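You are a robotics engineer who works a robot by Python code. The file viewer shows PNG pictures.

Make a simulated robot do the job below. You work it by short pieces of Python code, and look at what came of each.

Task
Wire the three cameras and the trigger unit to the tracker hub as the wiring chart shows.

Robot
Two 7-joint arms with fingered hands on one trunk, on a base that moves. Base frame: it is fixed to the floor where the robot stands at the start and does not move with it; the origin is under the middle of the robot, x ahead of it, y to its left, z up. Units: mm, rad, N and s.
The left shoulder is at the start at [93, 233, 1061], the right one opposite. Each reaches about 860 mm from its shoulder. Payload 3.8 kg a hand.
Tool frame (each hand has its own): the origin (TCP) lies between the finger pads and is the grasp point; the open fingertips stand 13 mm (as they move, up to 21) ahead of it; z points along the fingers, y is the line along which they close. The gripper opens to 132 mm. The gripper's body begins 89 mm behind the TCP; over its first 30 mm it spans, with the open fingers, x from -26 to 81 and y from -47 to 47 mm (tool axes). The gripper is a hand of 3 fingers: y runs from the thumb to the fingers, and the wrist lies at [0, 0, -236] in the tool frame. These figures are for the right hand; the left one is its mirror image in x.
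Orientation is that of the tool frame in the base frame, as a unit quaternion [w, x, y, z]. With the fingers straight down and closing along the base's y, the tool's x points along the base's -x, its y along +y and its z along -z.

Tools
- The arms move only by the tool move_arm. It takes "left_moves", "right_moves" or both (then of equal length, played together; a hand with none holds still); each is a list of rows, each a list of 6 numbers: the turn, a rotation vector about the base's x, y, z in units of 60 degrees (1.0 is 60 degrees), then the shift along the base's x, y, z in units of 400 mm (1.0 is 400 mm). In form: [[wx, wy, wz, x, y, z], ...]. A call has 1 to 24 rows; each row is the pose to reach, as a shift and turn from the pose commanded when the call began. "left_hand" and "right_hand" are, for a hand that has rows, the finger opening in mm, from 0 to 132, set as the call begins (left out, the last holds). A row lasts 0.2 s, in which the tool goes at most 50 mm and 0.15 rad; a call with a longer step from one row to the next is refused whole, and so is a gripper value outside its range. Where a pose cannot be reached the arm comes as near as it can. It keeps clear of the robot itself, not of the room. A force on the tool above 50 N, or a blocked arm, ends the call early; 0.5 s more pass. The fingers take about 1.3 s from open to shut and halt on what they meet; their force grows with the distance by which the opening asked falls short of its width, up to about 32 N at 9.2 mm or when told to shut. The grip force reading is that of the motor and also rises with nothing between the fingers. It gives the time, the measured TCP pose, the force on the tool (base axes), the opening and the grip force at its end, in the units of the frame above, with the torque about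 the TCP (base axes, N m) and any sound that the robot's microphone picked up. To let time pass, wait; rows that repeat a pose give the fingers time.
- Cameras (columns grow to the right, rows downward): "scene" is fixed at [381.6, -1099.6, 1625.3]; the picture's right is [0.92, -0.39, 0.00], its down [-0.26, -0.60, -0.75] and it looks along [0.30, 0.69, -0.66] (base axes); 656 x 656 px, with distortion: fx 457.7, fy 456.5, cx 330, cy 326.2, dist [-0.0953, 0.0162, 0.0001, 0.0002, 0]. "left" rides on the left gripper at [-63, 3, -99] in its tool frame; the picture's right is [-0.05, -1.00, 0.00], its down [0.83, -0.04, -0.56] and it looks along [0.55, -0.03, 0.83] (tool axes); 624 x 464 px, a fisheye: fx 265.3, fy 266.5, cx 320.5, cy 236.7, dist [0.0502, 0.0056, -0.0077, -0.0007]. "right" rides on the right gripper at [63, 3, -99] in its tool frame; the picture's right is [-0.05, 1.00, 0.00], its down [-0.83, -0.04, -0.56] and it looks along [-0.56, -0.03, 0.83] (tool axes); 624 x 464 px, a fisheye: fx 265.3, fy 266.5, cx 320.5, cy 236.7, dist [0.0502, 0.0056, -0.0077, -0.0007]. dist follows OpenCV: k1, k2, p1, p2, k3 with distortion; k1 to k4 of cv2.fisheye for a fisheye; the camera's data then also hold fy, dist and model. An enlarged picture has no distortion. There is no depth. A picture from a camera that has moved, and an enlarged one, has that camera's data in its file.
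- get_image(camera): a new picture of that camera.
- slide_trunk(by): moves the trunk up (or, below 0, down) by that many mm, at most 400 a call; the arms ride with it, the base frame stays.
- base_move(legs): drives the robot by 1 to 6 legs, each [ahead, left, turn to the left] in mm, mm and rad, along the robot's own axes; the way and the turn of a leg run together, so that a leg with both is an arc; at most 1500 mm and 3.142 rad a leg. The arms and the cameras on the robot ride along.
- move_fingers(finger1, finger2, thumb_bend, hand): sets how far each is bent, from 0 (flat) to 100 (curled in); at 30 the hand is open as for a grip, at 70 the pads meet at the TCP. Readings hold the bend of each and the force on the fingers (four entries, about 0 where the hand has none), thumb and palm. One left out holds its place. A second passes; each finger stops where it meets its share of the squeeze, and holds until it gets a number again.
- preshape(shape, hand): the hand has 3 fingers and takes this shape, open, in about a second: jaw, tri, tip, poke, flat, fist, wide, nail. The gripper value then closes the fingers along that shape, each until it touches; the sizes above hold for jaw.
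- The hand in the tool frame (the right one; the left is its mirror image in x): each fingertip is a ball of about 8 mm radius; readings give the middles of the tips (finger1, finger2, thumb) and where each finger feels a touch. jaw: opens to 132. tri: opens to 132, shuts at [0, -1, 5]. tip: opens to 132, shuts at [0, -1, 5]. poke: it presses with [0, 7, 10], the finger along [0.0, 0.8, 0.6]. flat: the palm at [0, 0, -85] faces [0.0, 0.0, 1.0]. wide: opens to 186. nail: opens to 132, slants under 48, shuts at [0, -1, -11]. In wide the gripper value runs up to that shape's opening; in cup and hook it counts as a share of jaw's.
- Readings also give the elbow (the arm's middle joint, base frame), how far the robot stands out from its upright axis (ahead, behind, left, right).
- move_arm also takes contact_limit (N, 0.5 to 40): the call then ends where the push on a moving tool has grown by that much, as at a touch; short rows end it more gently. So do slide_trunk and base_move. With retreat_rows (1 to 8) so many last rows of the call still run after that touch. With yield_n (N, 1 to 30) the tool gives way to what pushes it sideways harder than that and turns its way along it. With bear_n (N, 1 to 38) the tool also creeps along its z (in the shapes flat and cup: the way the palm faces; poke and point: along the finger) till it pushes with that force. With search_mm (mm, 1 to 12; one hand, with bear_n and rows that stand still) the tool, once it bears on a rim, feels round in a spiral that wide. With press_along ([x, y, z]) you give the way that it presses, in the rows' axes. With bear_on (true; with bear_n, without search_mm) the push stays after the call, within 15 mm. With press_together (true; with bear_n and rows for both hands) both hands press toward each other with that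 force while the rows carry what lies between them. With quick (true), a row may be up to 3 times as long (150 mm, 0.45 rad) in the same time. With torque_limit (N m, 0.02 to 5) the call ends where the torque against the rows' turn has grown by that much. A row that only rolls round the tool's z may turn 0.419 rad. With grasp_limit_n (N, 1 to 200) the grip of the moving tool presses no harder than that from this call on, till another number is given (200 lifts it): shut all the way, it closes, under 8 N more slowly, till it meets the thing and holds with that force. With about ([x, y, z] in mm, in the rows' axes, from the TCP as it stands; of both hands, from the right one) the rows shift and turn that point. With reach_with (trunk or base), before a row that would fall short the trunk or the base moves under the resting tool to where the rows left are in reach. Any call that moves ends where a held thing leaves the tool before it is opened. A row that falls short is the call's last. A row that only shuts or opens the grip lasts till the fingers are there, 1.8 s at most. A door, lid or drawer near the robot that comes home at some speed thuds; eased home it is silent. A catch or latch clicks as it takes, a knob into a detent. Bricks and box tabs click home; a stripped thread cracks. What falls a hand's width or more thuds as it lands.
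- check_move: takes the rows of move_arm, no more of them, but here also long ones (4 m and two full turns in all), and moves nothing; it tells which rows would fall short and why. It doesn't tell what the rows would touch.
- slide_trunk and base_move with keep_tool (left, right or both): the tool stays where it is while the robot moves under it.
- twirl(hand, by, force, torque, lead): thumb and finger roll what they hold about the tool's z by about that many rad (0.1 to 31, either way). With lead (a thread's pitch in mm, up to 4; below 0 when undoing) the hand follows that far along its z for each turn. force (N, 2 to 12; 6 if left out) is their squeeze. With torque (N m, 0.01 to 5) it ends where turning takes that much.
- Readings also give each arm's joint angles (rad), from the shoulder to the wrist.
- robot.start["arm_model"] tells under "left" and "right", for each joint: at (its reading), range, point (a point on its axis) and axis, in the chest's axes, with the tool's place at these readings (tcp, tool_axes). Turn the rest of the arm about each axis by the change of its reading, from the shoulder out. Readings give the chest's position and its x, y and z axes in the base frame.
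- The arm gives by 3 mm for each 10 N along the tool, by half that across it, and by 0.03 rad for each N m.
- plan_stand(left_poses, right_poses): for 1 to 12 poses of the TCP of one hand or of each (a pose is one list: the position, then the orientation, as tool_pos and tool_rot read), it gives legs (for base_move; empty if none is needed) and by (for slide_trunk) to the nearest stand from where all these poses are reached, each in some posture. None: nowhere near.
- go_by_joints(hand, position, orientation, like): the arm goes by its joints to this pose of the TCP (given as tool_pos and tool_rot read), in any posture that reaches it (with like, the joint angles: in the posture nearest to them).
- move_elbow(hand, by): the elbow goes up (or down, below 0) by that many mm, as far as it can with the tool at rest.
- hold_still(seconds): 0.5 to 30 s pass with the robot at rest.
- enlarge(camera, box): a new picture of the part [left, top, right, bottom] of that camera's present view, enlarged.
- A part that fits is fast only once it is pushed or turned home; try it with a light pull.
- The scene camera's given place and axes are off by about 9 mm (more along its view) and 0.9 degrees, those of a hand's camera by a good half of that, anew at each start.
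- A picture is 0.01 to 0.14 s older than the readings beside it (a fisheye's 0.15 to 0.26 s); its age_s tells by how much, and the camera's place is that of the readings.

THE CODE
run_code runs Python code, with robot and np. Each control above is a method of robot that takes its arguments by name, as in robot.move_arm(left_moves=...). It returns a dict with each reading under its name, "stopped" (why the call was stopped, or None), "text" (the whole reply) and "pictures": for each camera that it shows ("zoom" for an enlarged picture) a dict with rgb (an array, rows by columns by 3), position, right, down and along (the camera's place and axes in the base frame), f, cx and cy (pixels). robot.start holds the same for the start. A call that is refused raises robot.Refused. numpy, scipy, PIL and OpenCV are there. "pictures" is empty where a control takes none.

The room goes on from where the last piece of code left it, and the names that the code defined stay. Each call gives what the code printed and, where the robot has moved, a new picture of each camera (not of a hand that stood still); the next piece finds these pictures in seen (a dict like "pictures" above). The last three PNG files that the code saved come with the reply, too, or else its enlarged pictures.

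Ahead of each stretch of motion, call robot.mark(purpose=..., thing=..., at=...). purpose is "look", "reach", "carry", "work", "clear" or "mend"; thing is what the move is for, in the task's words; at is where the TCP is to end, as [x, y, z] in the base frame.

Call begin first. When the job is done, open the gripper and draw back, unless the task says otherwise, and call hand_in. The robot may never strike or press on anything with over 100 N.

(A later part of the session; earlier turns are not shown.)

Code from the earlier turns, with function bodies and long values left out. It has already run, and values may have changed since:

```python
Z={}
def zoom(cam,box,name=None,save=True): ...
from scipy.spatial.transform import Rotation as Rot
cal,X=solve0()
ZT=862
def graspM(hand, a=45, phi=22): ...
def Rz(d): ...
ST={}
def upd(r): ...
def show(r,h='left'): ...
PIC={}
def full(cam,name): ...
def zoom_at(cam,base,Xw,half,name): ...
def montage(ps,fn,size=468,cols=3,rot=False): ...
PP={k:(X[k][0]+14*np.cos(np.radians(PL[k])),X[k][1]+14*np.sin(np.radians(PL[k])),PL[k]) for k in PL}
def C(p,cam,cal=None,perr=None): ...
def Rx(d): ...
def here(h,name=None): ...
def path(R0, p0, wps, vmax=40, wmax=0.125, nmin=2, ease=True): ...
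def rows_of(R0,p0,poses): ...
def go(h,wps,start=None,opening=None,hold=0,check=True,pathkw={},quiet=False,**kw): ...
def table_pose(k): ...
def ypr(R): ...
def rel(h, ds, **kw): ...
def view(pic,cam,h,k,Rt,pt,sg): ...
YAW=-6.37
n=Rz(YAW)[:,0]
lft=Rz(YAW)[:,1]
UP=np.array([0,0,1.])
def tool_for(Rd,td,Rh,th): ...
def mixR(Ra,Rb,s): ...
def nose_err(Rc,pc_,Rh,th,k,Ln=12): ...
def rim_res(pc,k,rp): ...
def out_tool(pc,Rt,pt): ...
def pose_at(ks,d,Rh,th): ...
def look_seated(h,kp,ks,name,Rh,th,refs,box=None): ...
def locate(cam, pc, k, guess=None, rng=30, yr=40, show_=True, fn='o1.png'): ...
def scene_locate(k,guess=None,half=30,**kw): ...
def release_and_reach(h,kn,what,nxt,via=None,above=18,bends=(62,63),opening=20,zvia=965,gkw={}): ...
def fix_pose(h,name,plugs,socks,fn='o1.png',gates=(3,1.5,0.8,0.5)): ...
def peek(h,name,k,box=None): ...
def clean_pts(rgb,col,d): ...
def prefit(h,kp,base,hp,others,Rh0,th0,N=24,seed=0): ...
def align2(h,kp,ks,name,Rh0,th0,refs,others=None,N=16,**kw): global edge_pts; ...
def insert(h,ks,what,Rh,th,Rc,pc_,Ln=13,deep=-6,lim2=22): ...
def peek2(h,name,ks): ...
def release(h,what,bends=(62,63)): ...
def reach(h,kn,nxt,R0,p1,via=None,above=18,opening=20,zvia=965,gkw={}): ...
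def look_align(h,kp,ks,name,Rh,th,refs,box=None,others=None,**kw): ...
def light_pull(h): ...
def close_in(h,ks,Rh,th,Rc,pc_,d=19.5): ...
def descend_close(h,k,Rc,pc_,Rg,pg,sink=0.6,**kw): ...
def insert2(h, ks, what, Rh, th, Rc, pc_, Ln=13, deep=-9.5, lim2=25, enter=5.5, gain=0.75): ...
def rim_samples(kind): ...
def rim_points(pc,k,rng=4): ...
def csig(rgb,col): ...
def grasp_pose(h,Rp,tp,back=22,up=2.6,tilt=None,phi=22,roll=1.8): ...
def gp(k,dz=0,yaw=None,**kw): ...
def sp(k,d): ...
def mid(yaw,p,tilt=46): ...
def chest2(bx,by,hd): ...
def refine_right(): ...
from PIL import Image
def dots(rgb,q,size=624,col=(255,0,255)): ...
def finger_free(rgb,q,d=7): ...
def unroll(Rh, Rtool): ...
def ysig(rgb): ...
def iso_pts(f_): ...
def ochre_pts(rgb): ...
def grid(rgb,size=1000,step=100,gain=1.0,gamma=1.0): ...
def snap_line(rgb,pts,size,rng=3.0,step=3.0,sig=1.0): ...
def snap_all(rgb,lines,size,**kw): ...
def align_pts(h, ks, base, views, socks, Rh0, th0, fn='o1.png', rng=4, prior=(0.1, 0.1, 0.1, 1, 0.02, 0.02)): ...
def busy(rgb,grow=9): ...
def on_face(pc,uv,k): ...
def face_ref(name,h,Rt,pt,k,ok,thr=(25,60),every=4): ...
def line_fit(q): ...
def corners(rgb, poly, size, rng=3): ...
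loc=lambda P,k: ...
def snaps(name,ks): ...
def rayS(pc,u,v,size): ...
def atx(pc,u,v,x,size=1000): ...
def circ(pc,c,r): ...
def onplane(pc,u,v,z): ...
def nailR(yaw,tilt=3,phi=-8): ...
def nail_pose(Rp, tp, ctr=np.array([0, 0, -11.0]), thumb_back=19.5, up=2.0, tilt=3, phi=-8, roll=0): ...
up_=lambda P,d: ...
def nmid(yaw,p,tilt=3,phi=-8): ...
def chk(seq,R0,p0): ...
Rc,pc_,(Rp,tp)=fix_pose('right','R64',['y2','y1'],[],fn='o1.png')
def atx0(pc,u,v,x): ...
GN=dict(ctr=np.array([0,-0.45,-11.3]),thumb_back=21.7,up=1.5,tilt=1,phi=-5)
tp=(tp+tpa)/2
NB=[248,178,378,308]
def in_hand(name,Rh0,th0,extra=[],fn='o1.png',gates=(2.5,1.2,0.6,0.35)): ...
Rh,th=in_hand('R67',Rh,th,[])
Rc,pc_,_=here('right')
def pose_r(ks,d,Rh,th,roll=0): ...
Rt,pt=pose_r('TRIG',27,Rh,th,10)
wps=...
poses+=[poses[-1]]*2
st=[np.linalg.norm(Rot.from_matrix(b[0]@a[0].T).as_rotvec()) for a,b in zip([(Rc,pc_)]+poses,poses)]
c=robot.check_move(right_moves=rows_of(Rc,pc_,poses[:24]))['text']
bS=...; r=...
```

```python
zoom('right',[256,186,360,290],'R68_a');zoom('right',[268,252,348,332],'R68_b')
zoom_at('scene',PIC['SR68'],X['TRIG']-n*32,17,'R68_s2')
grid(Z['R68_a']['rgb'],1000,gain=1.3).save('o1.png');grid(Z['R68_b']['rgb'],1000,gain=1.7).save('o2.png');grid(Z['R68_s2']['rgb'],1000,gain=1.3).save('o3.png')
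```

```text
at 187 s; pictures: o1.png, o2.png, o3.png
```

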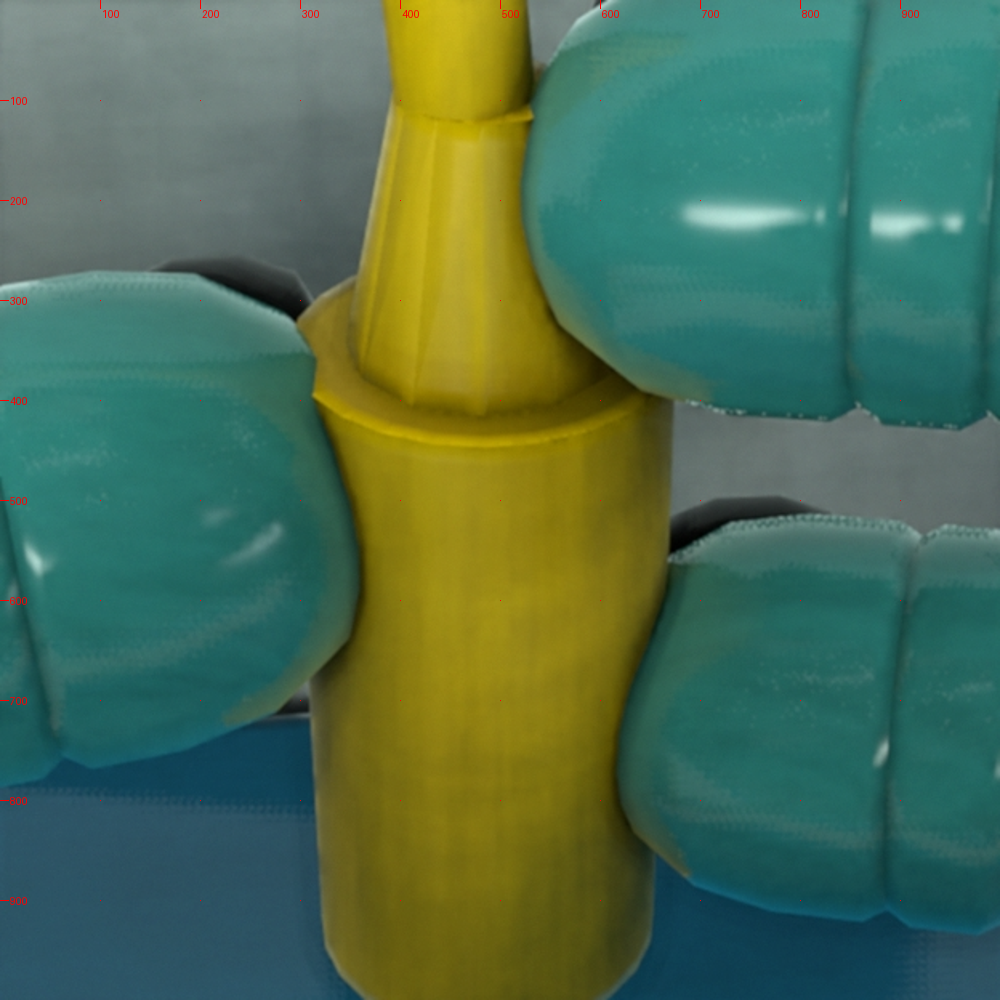

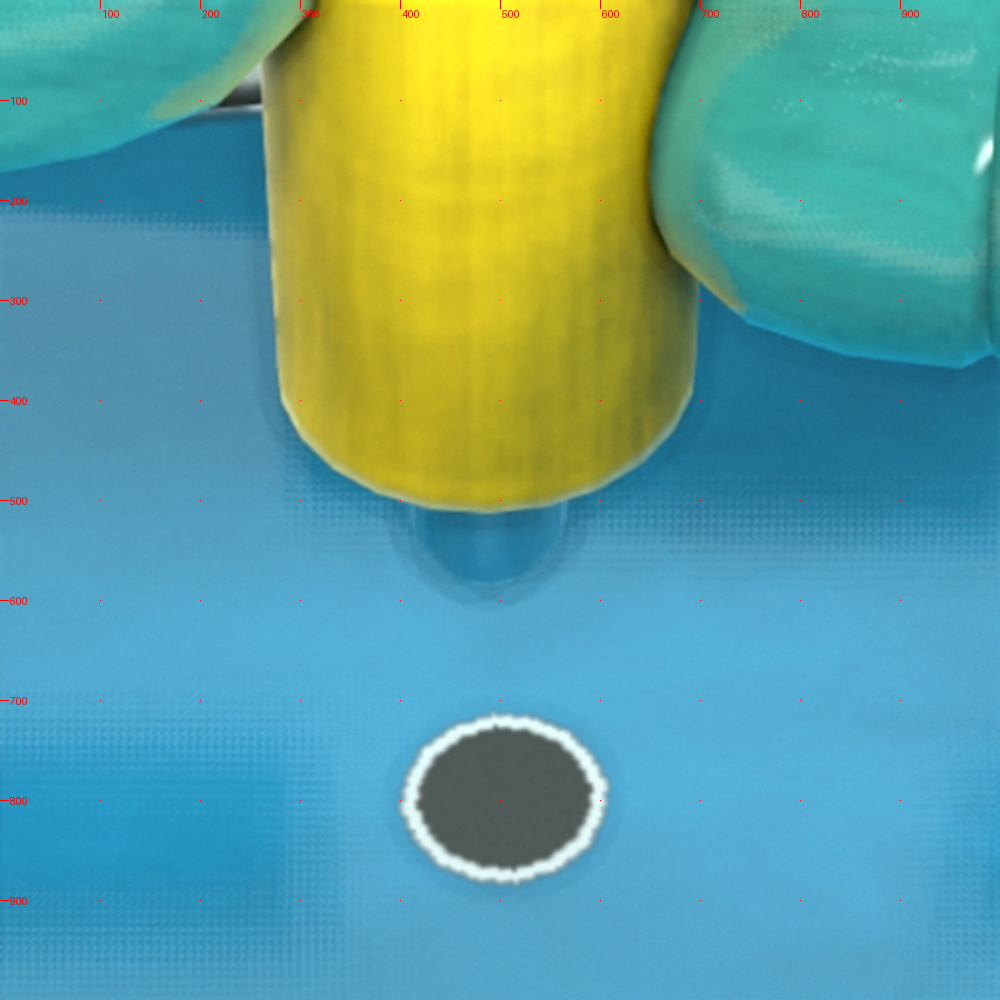

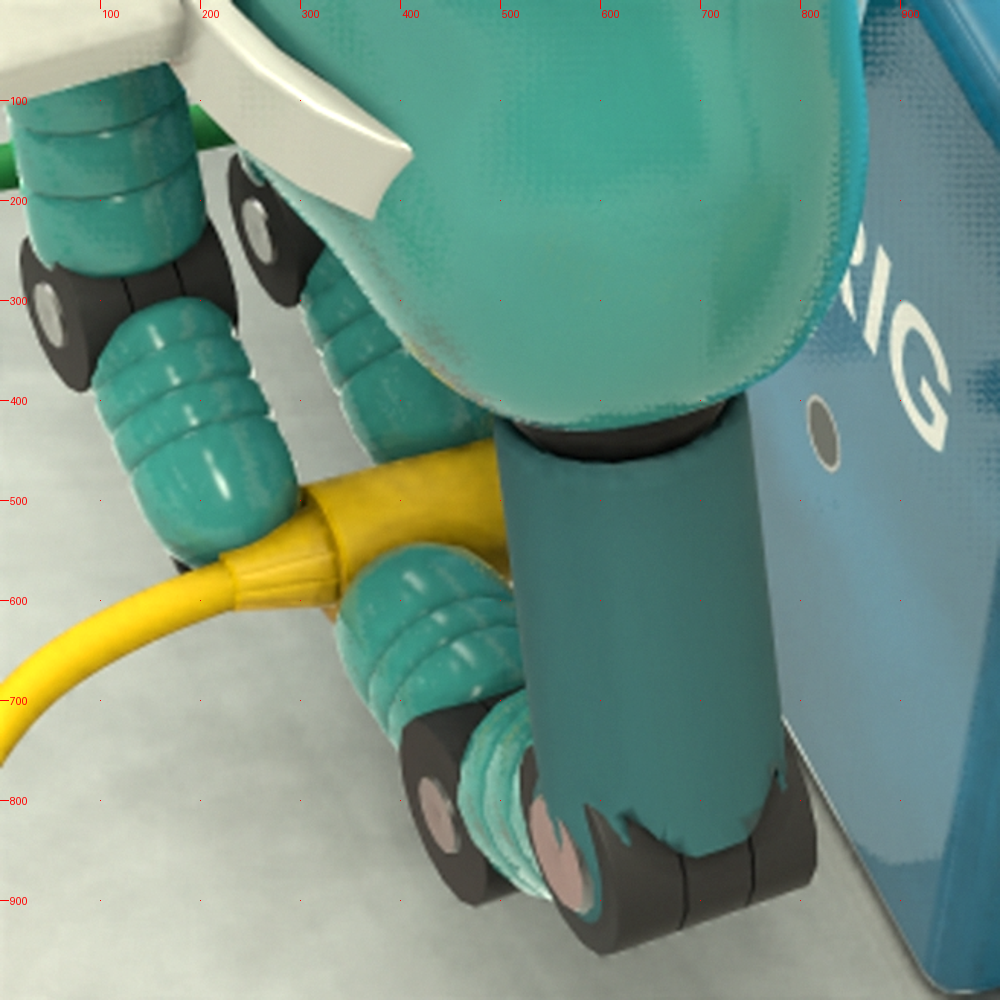

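```python
ha,hb,sf=Z['R68_a']['rgb'],Z['R68_b']['rgb'],Z['R68_s2']['rgb']
qa=dict(sil=snap_all(ha,[[(391,112),(375,190),(359,265)],[(352,279),(325,296),(303,314)],[(672,410),(669,505)],[(311,730),(323,930)]],1000,rng=3),
        rear=snap_all(ha,[[(325,404),(370,428),(420,441),(480,447),(550,442),(600,428),(635,411)]],1000,rng=2))
qb=dict(sil=snap_all(hb,[[(266,130),(280,380)],[(285,408),(302,438),(335,468),(380,494),(430,508),(490,513),(550,504),(600,488),(645,460),(675,428),(690,398)],[(697,295),(694,380)]],1000,rng=3))
qs=dict(sil=snap_all(sf,[[(308,486),(365,470)],[(380,465),(488,439)],[(242,610),(315,604)]],1000,rng=3,sig=1.2),
        rear=snap_all(sf,[[(314,492),(326,515),(335,545),(338,580)]],1000,rng=2,sig=1.0))
Rh1,th1,Rc,pc_=align_pts('right','TRIG','R68',[('right','R68_a',qa),('right','R68_b',qb),('scene','R68_s2',qs)],[('right','R68_b','TRIG'),('scene','R68_s2','TRIG')],Rh,th)
print([(Rh1.T@(np.array(v)-th1)).round(1) for v in ST['right_fingertips']])
```

```text
nose-socket, yaw, pitch [-16.12  -0.86   1.95   0.64  -1.78] sd [0.2  0.11 0.18 0.18 0.31] | moved in hand [-0.48  0.35  0.7 ] [-0.04 -1.85  0.74] | pose err [-0.5   0.71  0.8 ] scene [-0.05  0.17  0.06]
  rms [('hsil', 104, 0.08), ('hrear', 67, 0.08), ('hsil', 170, 0.02), ('ssil', 52, 0.08), ('srear', 20, 0.26), ('hTRIG', 48, 0.08), ('sTRIG', 37, 0.15)]
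[array([-35.7,   9.7,  -1.1]), array([-11.1,  12.6,  -1. ]), array([-21.1, -10.8,   1.4])]
at 187 s; pictures: none, as the robot has not moved
```

View o1.png

```text
The path o1.png is not an absolute path, it should start with `/`. Maybe you meant /o1.png?
```

```python
Image.open('o1.png').resize((1680,560)).save('o4.png')
```

```text
at 187 s; pictures: o4.png
```

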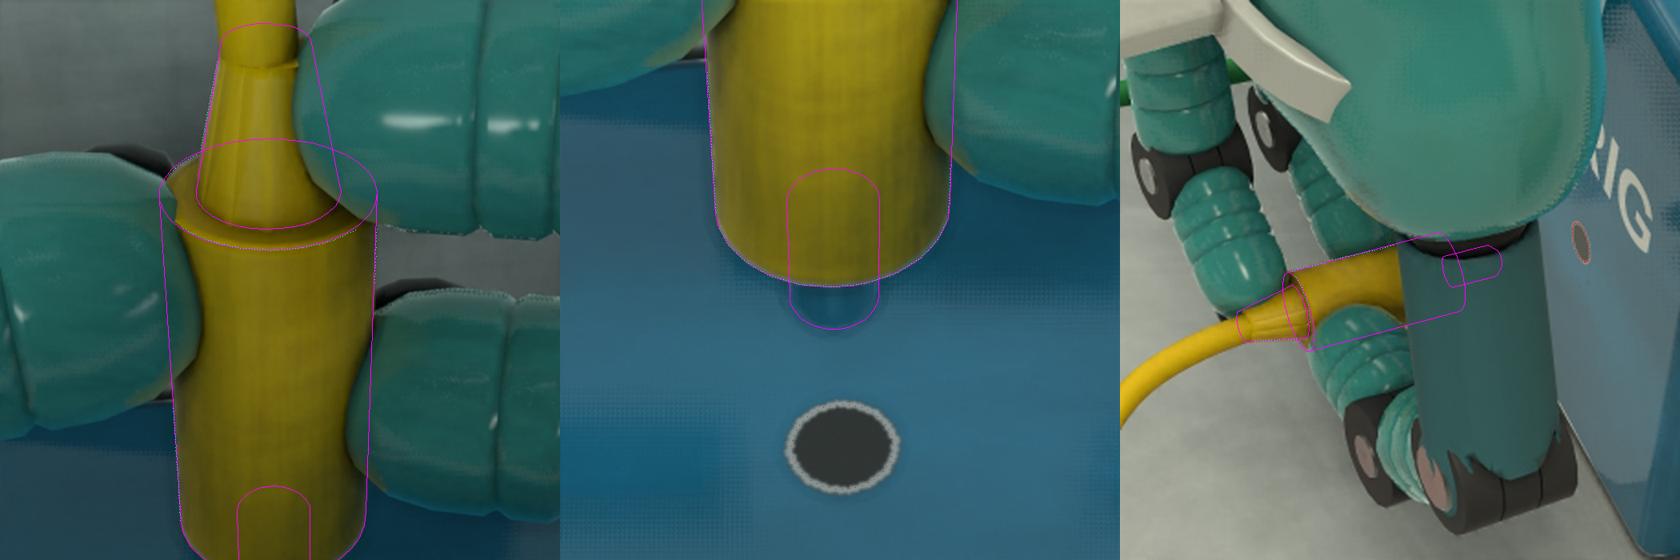

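```python
Rh,th=Rh1,th1
def enter_press(h,ks,what,e,pc_,enter=4.5,deep=7.0,lim2=24,gain=1.0):
    side=gain*(-e[1]*lft-e[2]*UP);d=enter-e[0]
    robot.mark(purpose='work',thing=what,at=[float(v) for v in pc_+side+n*(9.3-e[0])])
    N=int(np.ceil(d/3.0));ds=[side*min(1,s*d/max(1,-e[0]-5))+n*d*s for s in np.linspace(0,1,N+1)[1:]]
    r=rel(h,ds,contact_limit=6);print('enter',r['stopped'],r[h+'_ft_force'],r[h+'_finger forces'],r[h+'_tool_pos'])
    if r['stopped'] or -np.dot(r[h+'_ft_force'],n)>5: show(r,h);return False
    d=9.3-enter+deep;N=int(np.ceil(d/2.4))
    r=rel(h,[n*d*s for s in np.linspace(0,1,N+1)[1:]],contact_limit=lim2);show(r,h)
    return 'snap' in r['text']
e=nose_err(Rc,pc_,Rh,th,'TRIG',9.3);print(e)
ok=enter_press('right','TRIG','yellow lead into TRIG',e,pc_)
print(ok)
R1_,p1_,b=here('right','R69');zoom('right',[248,190,378,320],'R69_f');bS=full('scene','SR69');zoom_at('scene',bS,X['TRIG']-n*18,17,'R69_s')
montage([Z['R69_f'],Z['R69_s']],'o1.png',700)
```

```text
[-16.12  -0.86   1.95]
enter None [-4.6, -0.9, 0.1] [8.5, 9.1, 0.0, 0.1, 19.1, 0.0] [765.5, -560.1, 892.6]
t 189.7 stopped None
  tool_pos [774.1, -559.1, 894.9];  tool_rot [0.027, 0.018, 0.996, 0.085];  ft_force [-13.4, 0.5, 0.8];  moment [-0.02, -0.12, -0.04];  grip_width 6.9;  finger_force 22.4;  bend [74.0, 73.0, 90.0];  finger forces [9.2, 8.9, 0.0, 0.0, 19.0, 0.0];  fingertips [[12.5, 9.1, -10.7], [-12.2, 10.5, -10.6], [-0.7, -12.2, -13.2]];  joint angles [2.361, 0.347, 1.955, 1.477, 1.426, 1.59, 0.6];  elbow [579.8, -367.4, 1146.4];
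   ["right joints allow a turn about the tool's z of: [2.269, -3.665]", 'robot x, y, heading: [133.3, -268.5, 0.267]', 'chest position: [175.1, -260.8, 1050.8]', 'heard: snap']
True
at 190 s; pictures: scene, right, o1.png
```

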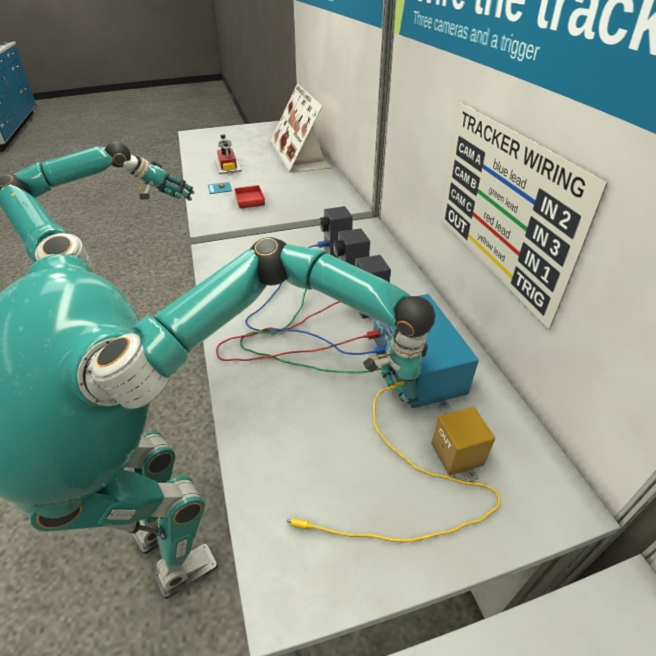

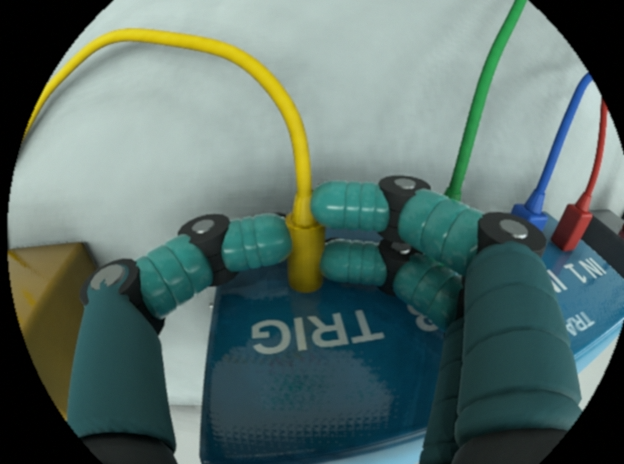

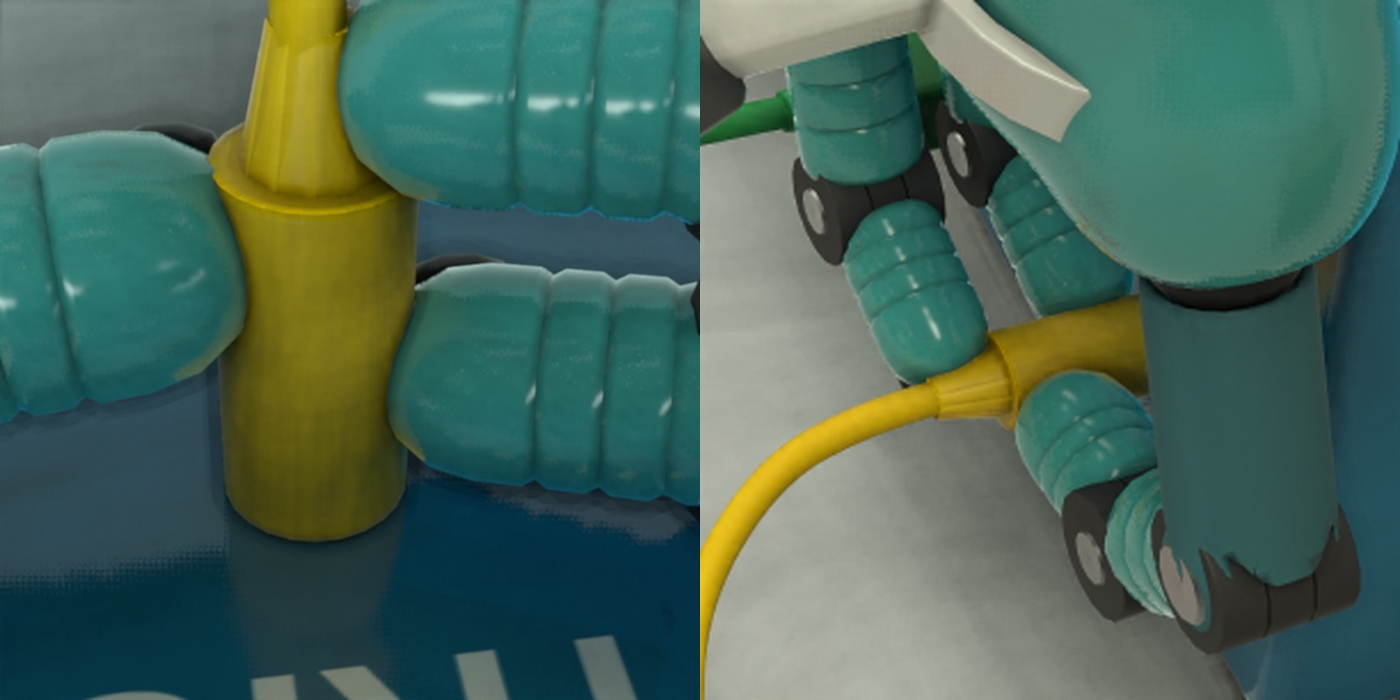

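```python
robot.mark(purpose='work',thing='yellow lead in TRIG, light pull',at=[float(v) for v in ST['right_tool_pos']])
r=light_pull('right')
R1_,p1_,b=here('right','R70');zoom('right',[248,190,378,320],'R70_f');bS=full('scene','SR70')
a=onplane(C(bS,'scene'),291,521,ZT+7);print(a)
PP['y1']=(a[0],a[1],146.)
im1=scene_locate('y1',rng=15,yr=20)
montage([Z['R70_f'],im1],'o1.png',600)
```

```text
pull 8.7 mm: 5.1 N [4.9, -2.0, 0.2] None []
[ 469.54 -739.46  868.46]
y1 [ 470.61 -741.    143.87] n 661 rms 0.16
at 191 s; pictures: scene, o1.png
```

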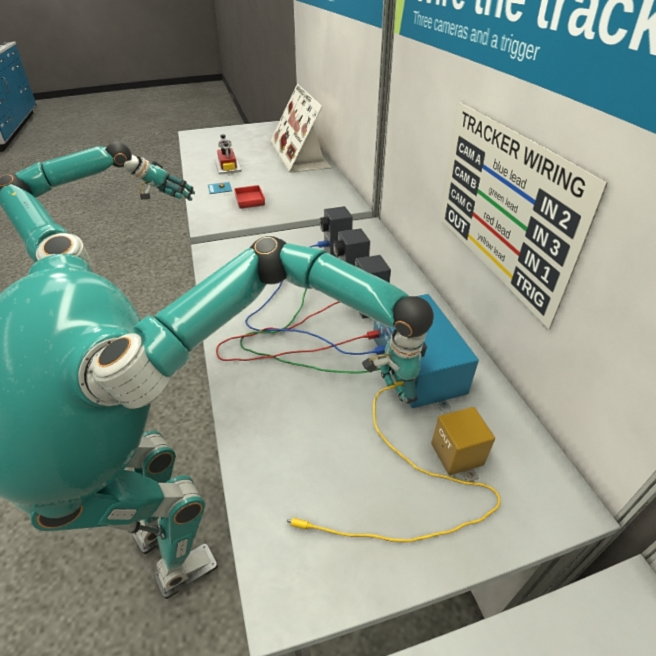

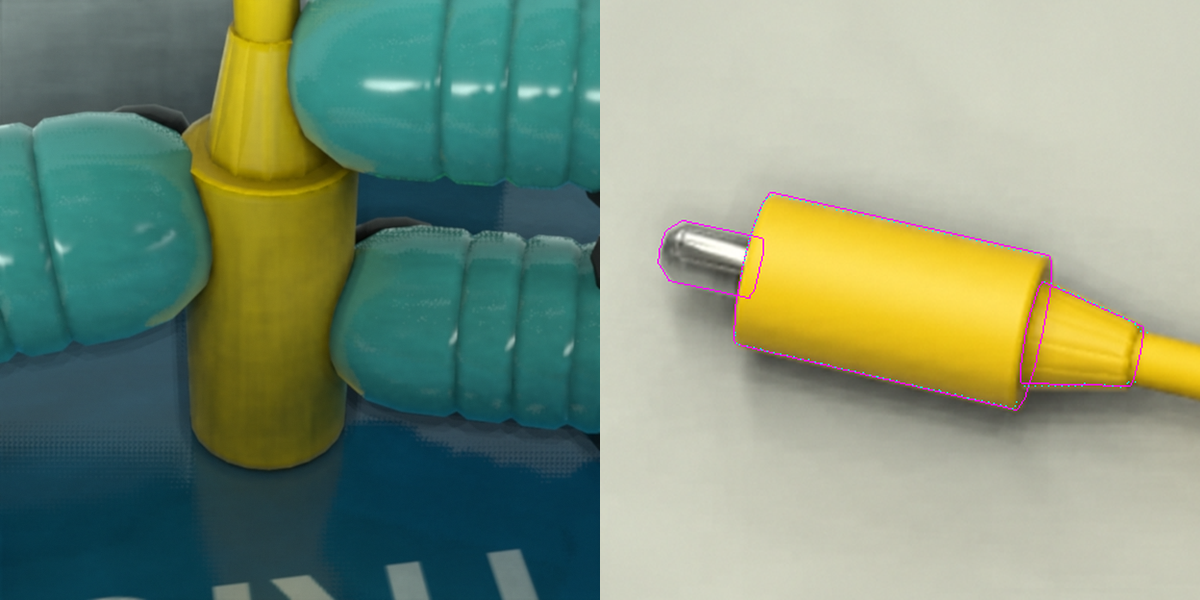

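```python
R0,p0,_=here('right')
zt=R0[:,2];p1=p0-zt*32-n*6
g1=nail_pose(*table_pose('y1'),**GN)
wps=[nmid(25,[715,-590,945],1,-5),nmid(90,[580,-690,935],1,-5),up_(g1,48),up_(g1,30)]
poses=path(R0,p1,wps,vmax=38,wmax=0.145);print(len(poses))
print(robot.check_move(right_moves=rows_of(R0,p0,[(R0,p1)]+wps+[g1]))['text'])
robot.mark(purpose='clear',thing='yellow lead in TRIG',at=[float(v) for v in p1])
r=upd(robot.move_arm(right_moves=rows_of(R0,p0,[(R0,p0),(R0,p0-zt*10),(R0,p1)]),right_hand=22));print(r['stopped'],r['right_ft_force'],r['right_finger forces'],r['right_fingertips'])
assert not r['stopped']
robot.mark(purpose='reach',thing='yellow lead, plug for OUT',at=[float(v) for v in g1[1]])
r=go('right',wps,start=(R0,p1),hold=2,pathkw=dict(vmax=38,wmax=0.145))
R1_,p1_,b=here('right','R71');bS=full('scene','SR71');zoom_at('scene',bS,X['TRIG']-n*15,20,'R71_T')
im1=scene_locate('y1',rng=6,yr=8) if False else None
zoom('right',[248,130,378,260],'R71_f');zoom_at('scene',bS,table_pose('y1')[1],26,'R71_s')
montage([Z['R71_T'],Z['R71_f'],Z['R71_s']],'o1.png',520)
```

```text
21
every row is in reach
right fingertips at the last pose, as now bent (base frame): [[490.0, -769.0, 870.0], [469.0, -757.0, 870.0], [491.0, -744.0, 872.0]]
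None [0.0, -1.0, 0.1] [0.1, 0.0, 0.0, 0.1, 0.0, 0.1] [[11.9, 19.6, -11.0], [-12.1, 18.0, -11.0], [-0.2, -19.7, -11.6]]
t 197.5 stopped None
  tool_pos [484.4, -755.6, 889.4];  tool_rot [-0.002, 0.964, -0.266, -0.008];  ft_force [0.2, -0.5, -0.2];  moment [0.04, 0.04, -0.03];  grip_width 22.0;  finger_force 0.2;  bend [69.0, 69.0, 53.0];  finger forces [0.0, 0.1, 0.0, 0.1, 0.0, 0.0];  fingertips [[11.9, 19.6, -11.0], [-12.1, 18.0, -11.0], [-0.2, -19.7, -11.6]];  joint angles [2.716, 0.778, 1.815, 2.114, 1.049, 1.044, -2.887];  elbow [536.4, -495.9, 1261.8];
   ["right joints allow a turn about the tool's z of: [6.109, -0.175]", 'robot x, y, heading: [133.4, -268.5, 0.267]', 'chest position: [177.7, -260.8, 1050.9]']
at 198 s; pictures: scene, right, o1.png
```

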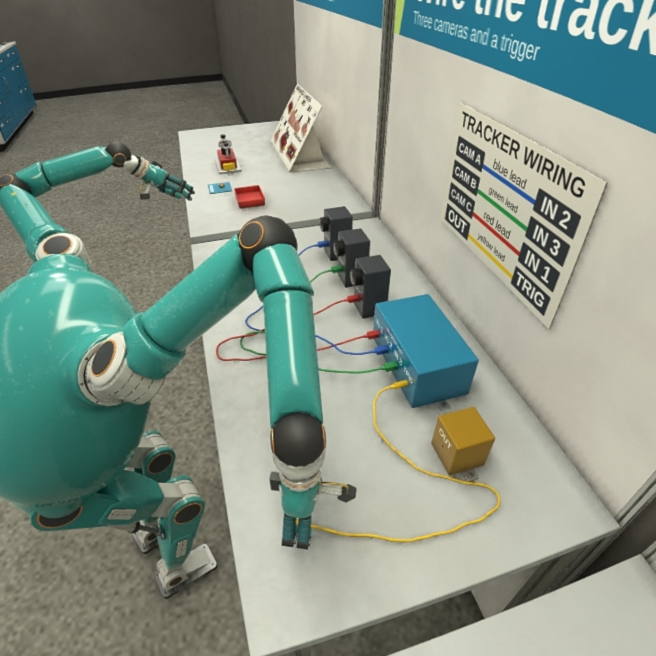

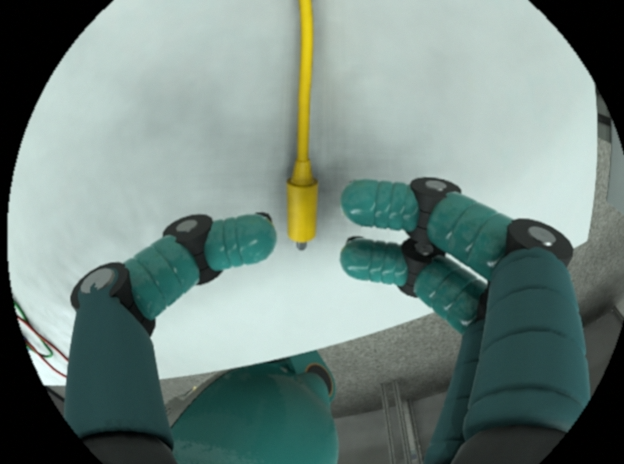

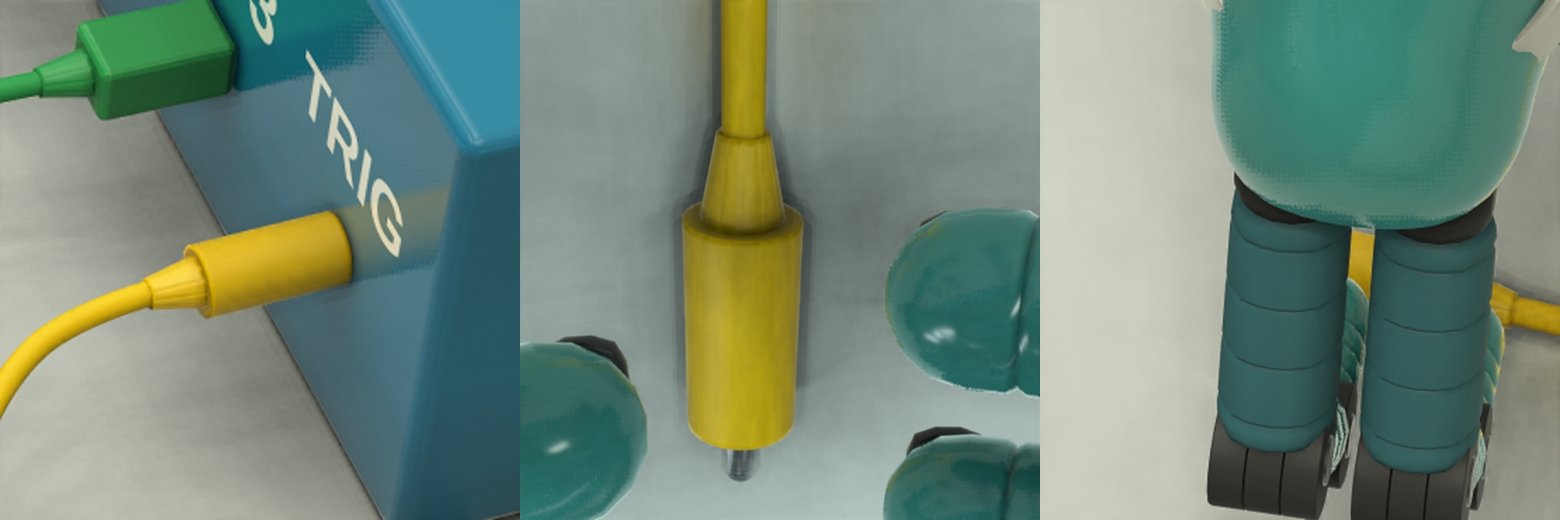

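```python
Rc,pc_,(Rp,tp)=fix_pose('right','R71',['y1'],[],fn=None)
print(ypr(Rp),tp,pc_,p1_)
Rg,pg=nail_pose(Rp,tp,**GN)
robot.mark(purpose='reach',thing='yellow lead, plug for OUT',at=[float(v) for v in pg])
dz=pc_[2]-pg[2];print(dz,pg,np.degrees(Rot.from_matrix(Rg@Rc.T).as_rotvec()))
assert np.linalg.norm((pg-pc_)[:2])<8
poses=[(mixR(Rc,Rg,0.7),pc_+(pg-pc_)*[0.75,0.75,0.3]),(Rg,pg+[0,0,dz*0.38]),(Rg,pg+[0,0,5.5]),(Rg,pg+[0,0,2])]
r=upd(robot.move_arm(right_moves=rows_of(Rc,pc_,poses)));print(r['stopped'],r['right_tool_pos'],r['right_ft_force'])
r=rel('right',[[0,0,0]]*4,bear_n=3,bear_on=True);print(r['stopped'],r['right_tool_pos'],r['right_ft_force'],r['right_finger forces'])
R1_,p1_,b=here('right','R72');zoom('right',NB,'R72_f');bS=full('scene','SR72');zoom_at('scene',bS,tp-Rp[:,0]*20,26,'R72_s')
Rh,th=in_hand('R72',Rg.T@Rp,Rg.T@(tp-pg),['R72_s'])
```

```text
pose err [-1.64 -2.14  0.24] [-0.  0.  0.] sd [0.55 0.55 0.72] plug err [0.28 0.37 0.14] [(160, 0.12)] []
[144.01   0.     0.  ] [ 470.9  -740.63  868.41] [ 485.34 -756.56  888.3 ] [ 486.98 -754.43  888.06]
29.693285489891878 [ 489.05 -754.36  858.61] [ 0.15  0.17 -0.09]
None [487.0, -752.5, 859.5] [-1.3, -0.4, -0.2]
None [486.5, -753.1, 857.6] [-0.7, -0.2, -0.1] [0.2, 0.1, 0.0, 0.0, 0.0, 0.1]
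{'rms': [0.1, 0.21], 'n': [255, 6], 'sd': array([0.31, 0.07, 0.27, 1.13, 1.31, 0.2 ]), 'off': array([-0.  , -0.  ,  0.  ,  0.66,  0.04,  0.07])}
ypr [143.76  -0.75   0.07] at [ 472.72 -738.15  867.41] tips in plug [[-36.3, 18.5, 2.0], [-12.2, 19.1, 2.3], [-20.6, -19.5, 2.7]]
at 200 s; pictures: scene, right, o1.png
```

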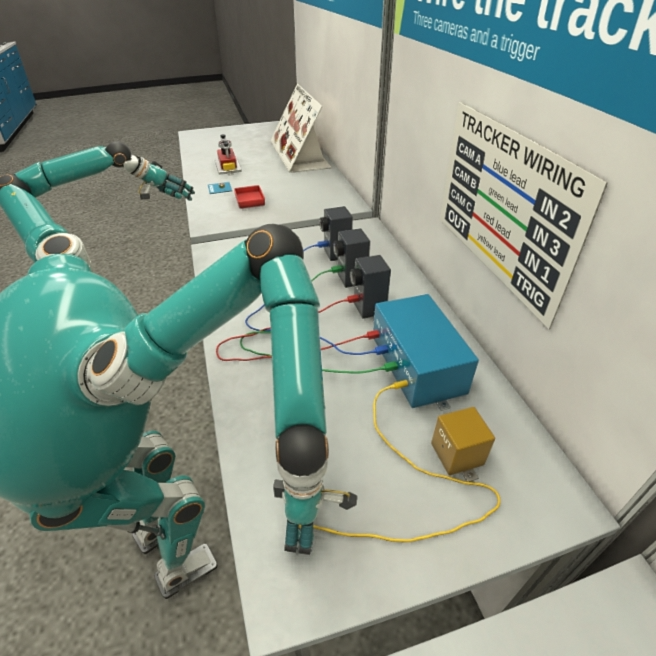

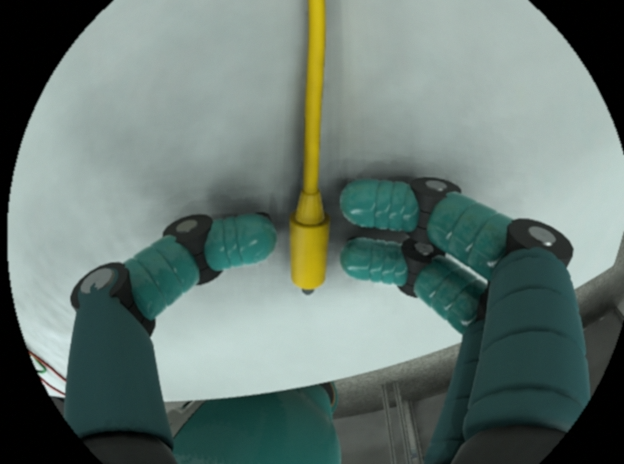

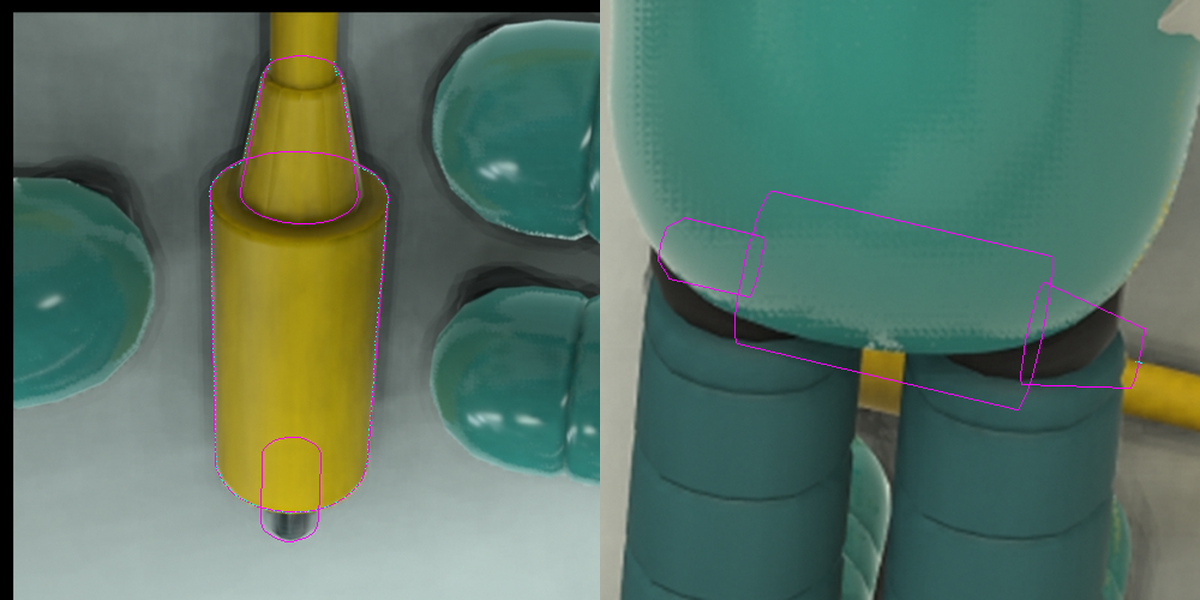

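```python
sh=-Rp[:,0]*0.9
r=rel('right',[sh]*3,bear_n=3,bear_on=True);print(r['right_tool_pos'],r['right_ft_force'],r['right_finger forces'],r['right_fingertips'])
if r['right_ft_force'][2]>1.0 or sum(r['right_finger forces'])>1.5:
    r=rel('right',[[0,0,0]]*2,right_hand=0,grasp_limit_n=7.5,bear_n=3);show(r,'right')
R1_,p1_,b=here('right','R73');zoom('right',NB,'R73_f')
Rh,th=in_hand('R73',Rh,th,[])
```

```text
[489.0, -753.2, 856.4] [-0.6, 0.4, 2.6] [1.8, 0.0, 0.0, 0.0, 0.7, 0.1] [[11.9, 19.6, -11.0], [-12.1, 18.0, -11.0], [-0.2, -19.7, -11.6]]
t 201.6 stopped None
  tool_pos [488.8, -753.4, 856.9];  tool_rot [-0.002, 0.964, -0.266, -0.012];  ft_force [0.5, -0.8, 2.9];  moment [-0.04, 0.01, 0.02];  grip_width 9.4;  finger_force 3.2;  bend [73.0, 72.0, 57.0];  finger forces [2.1, 1.0, 0.0, 0.0, 2.3, 0.1];  fingertips [[11.8, 11.9, -10.9], [-11.6, 11.7, -9.7], [0.3, -15.6, -12.5]];  joint angles [2.679, 0.813, 1.909, 2.121, 1.108, 0.97, -2.901];  elbow [547.6, -507.3, 1253.6];
   ["right joints allow a turn about the tool's z of: [6.109, -0.175]", 'robot x, y, heading: [133.4, -268.5, 0.267]', 'chest position: [177.5, -260.7, 1050.9]']
{'rms': [0.1], 'n': [270], 'sd': array([0.38, 0.06, 0.29, 1.12, 1.14, 0.18]), 'off': array([-0., -0., -0.])}
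ypr [140.68   1.38   0.39] at [ 472.79 -736.6   867.13] tips in plug [[-36.9, 11.0, -0.7], [-13.7, 14.2, -0.9], [-21.6, -14.5, 1.6]]
at 202 s; pictures: scene, right, o1.png
```

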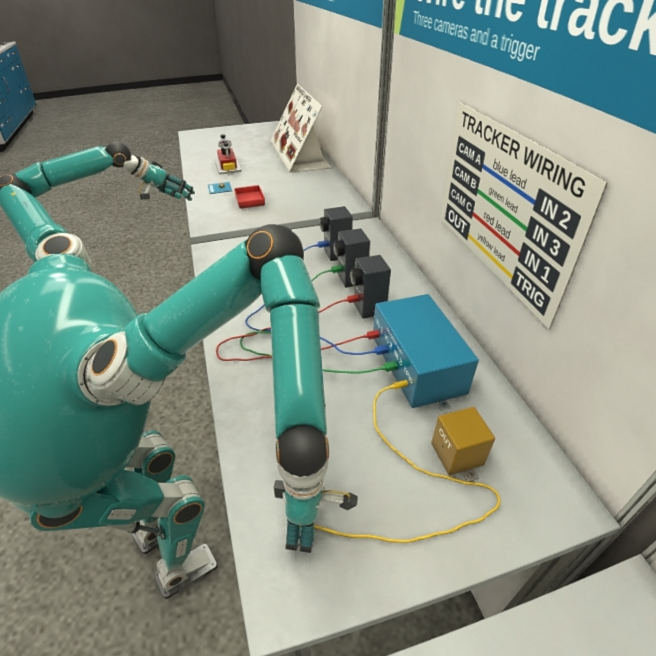

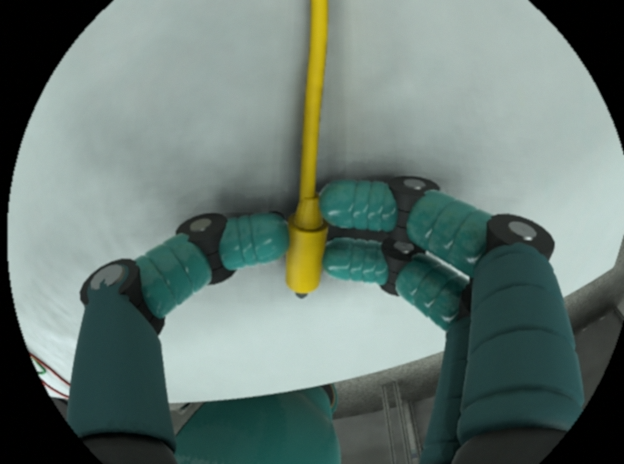

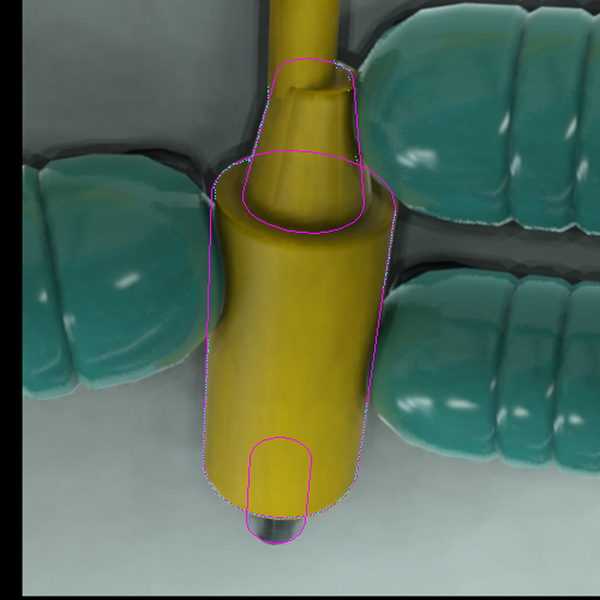

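```python
r=rel('right',[[0,0,0.4],[0,0,1.0]],right_hand=0,grasp_limit_n=22);show(r,'right')
R1_,p1_,b=here('right','R74');zoom('right',NB,'R74_f')
Rh,th=in_hand('R74',Rh,th,[])
print(np.degrees(Rot.from_matrix(Rh@graspM('right',0,0).T).as_rotvec()))
```

```text
t 202.6 stopped None
  tool_pos [488.9, -753.1, 856.3];  tool_rot [-0.003, 0.964, -0.266, -0.012];  ft_force [-0.4, -0.5, 1.8];  moment [0.04, -0.01, 0.0];  grip_width 6.5;  finger_force 22.2;  bend [74.0, 73.0, 89.0];  finger forces [7.8, 10.8, 0.1, 0.0, 19.1, 0.1];  fingertips [[12.2, 9.9, -10.1], [-11.8, 10.5, -10.2], [-0.1, -12.3, -13.1]];  joint angles [2.679, 0.815, 1.911, 2.121, 1.108, 0.97, -2.902];  elbow [547.6, -507.3, 1253.6];
   ["right joints allow a turn about the tool's z of: [6.109, -0.175]", 'robot x, y, heading: [133.4, -268.4, 0.267]', 'chest position: [177.7, -260.8, 1050.9]']
{'rms': [0.05], 'n': [340], 'sd': array([0.36, 0.05, 0.25, 1.13, 1.32, 0.14]), 'off': array([-0.,  0., -0.])}
ypr [142.2    1.62   0.32] at [ 472.62 -736.54  867.75] tips in plug [[-36.7, 9.5, -2.5], [-13.0, 13.0, -1.2], [-22.0, -11.0, 1.2]]
[-0.2   2.84  6.88]
at 203 s; pictures: scene, right, o1.png
```

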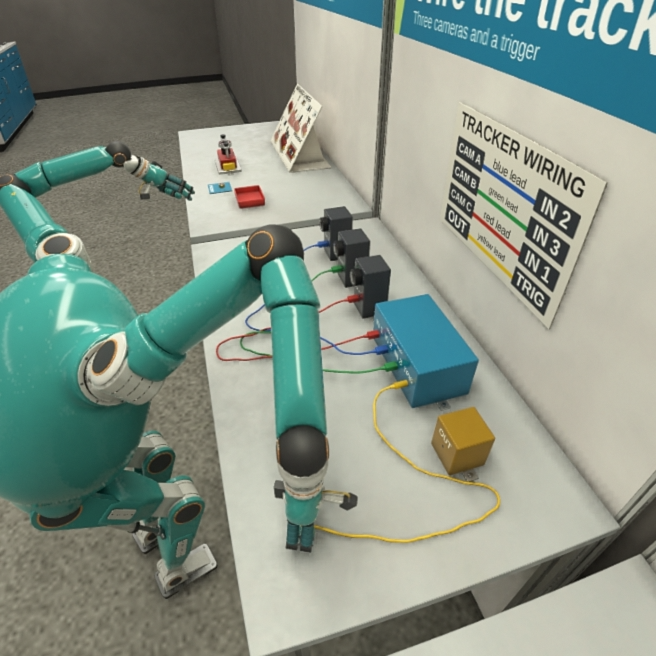

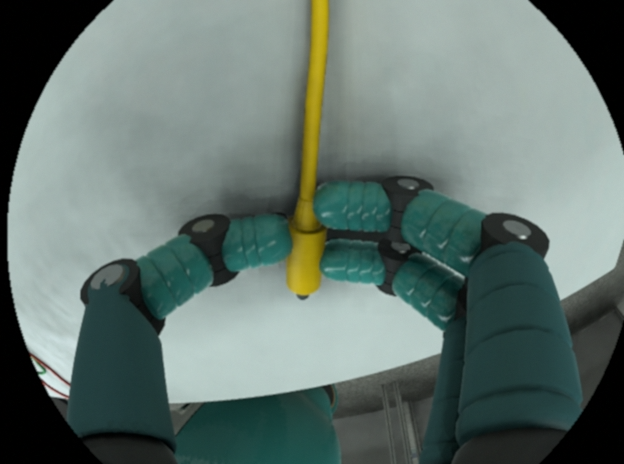

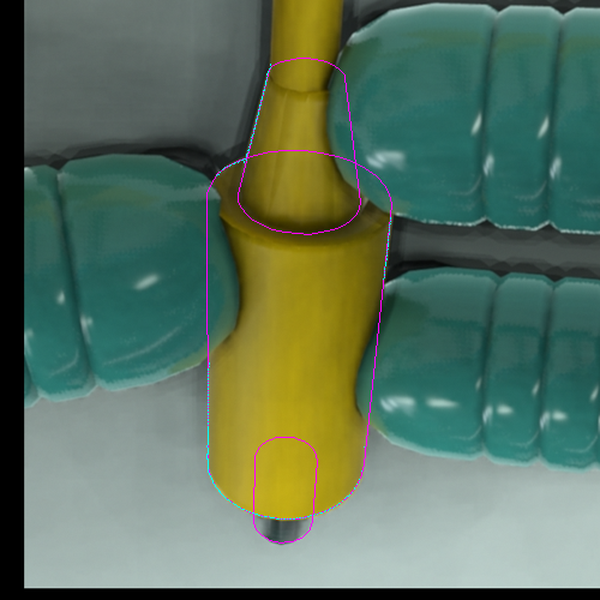

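```python
Rc,pc_,_=here('right')
th=th+Rh@np.array([-0.48,0.35,0.7]);Rh=Rh@Rot.from_euler('ZY',[0.7,-1.85],degrees=True).as_matrix()
Rt,pt=pose_r('OUT',27,Rh,th,0)
print(Rt.round(2),pt)
wps=[(Rz(-4)@Rc,pc_+[0,0,18]),(Rz(-38)@Rc,np.array([530,-738,900.])),(mixR(Rz(-100)@Rc,Rt,0.1),np.array([660,-722,908.])),(Rt,pt)]
poses=[(Rc,pc_+[0,0,7])]+path(Rc,pc_+[0,0,7],wps,vmax=24,wmax=0.15,ease=True)
poses+=[poses[-1]]*(24-len(poses) if len(poses)>22 else 2)
st=[np.linalg.norm(Rot.from_matrix(b[0]@a[0].T).as_rotvec()) for a,b in zip([(Rc,pc_)]+poses,poses)]
print(len(poses),max(st));print(np.array([p for R,p in poses]).round(0).tolist())
c=robot.check_move(right_moves=rows_of(Rc,pc_,poses[:24]))['text'];print(c)
if len(poses)<=24 and 'every row is in reach' in c and max(st)<0.149:
    robot.mark(purpose='carry',thing='yellow lead, plug for OUT',at=[float(v) for v in pt])
    r=upd(robot.move_arm(right_moves=rows_of(Rc,pc_,poses)));show(r,'right')
```

```text
[[-1.    0.    0.02]
 [ 0.    1.   -0.  ]
 [-0.02 -0.   -1.  ]] [ 727.68 -725.35  894.43]
23 0.13968399990678673
[[490.0, -752.0, 863.0], [490.0, -752.0, 875.0], [494.0, -750.0, 885.0], [503.0, -746.0, 892.0], [515.0, -742.0, 897.0], [528.0, -739.0, 900.0], [540.0, -736.0, 901.0], [554.0, -733.0, 903.0], [570.0, -731.0, 904.0], [586.0, -728.0, 905.0], [603.0, -726.0, 906.0], [620.0, -724.0, 907.0], [637.0, -723.0, 908.0], [652.0, -722.0, 908.0], [666.0, -722.0, 908.0], [679.0, -722.0, 907.0], [692.0, -722.0, 905.0], [704.0, -723.0, 902.0], [715.0, -724.0, 899.0], [724.0, -725.0, 896.0], [728.0, -725.0, 894.0], [728.0, -725.0, 894.0], [728.0, -725.0, 894.0]]
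every row is in reach
right fingertips at the last pose, as now bent (base frame): [[714.0, -717.0, 905.0], [738.0, -717.0, 906.0], [726.0, -740.0, 908.0]]
t 207.3 stopped None
  tool_pos [726.0, -727.1, 892.9];  tool_rot [0.008, 0.001, 1.0, -0.004];  ft_force [-0.3, 0.7, -0.8];  moment [-0.03, -0.02, -0.02];  grip_width 6.0;  finger_force 22.1;  bend [74.0, 73.0, 89.0];  finger forces [7.4, 10.3, 0.1, 0.1, 18.3, 0.0];  fingertips [[12.2, 9.9, -10.1], [-12.9, 11.3, -9.3], [-0.1, -12.3, -13.1]];  joint angles [2.224, 0.599, 1.817, 1.414, 1.386, 1.562, 0.321];  elbow [600.0, -452.0, 1123.1];
   ["right joints allow a turn about the tool's z of: [2.618, -4.014]", 'robot x, y, heading: [133.4, -268.5, 0.267]', 'chest position: [177.8, -260.8, 1050.9]']
at 207 s; pictures: scene, right
```

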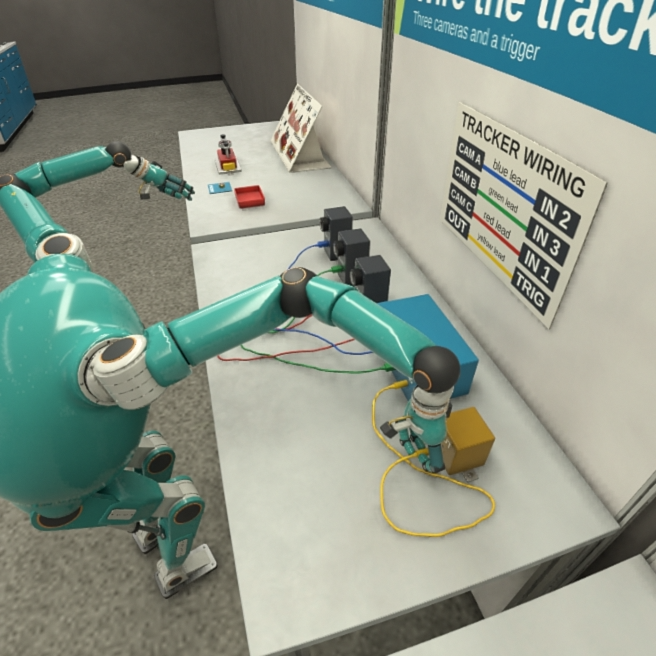

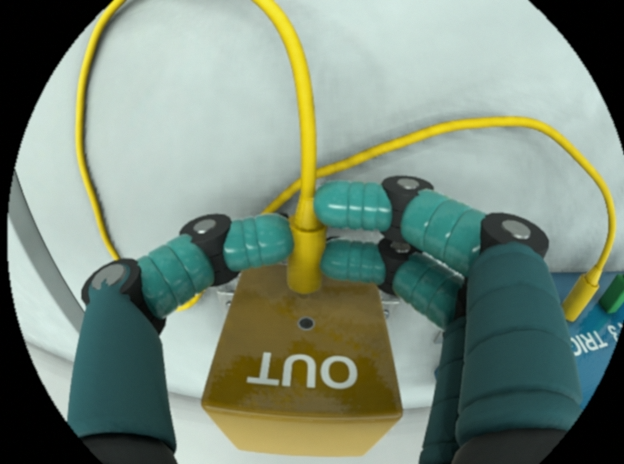

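```python
R1_,p1_,b=here('right','R75');bS=full('scene','SR75')
zoom('right',[256,186,360,290],'R75_a');zoom('right',[266,254,346,334],'R75_b')
zoom_at('scene',bS,X['OUT']-n*32,19,'R75_s2')
grid(Z['R75_a']['rgb'],1000,gain=1.3).save('o1.png');grid(Z['R75_b']['rgb'],1000,gain=1.6).save('o2.png');grid(Z['R75_s2']['rgb'],1000,gain=1.3).save('o3.png')
```

```text
at 207 s; pictures: o1.png, o2.png, o3.png
```

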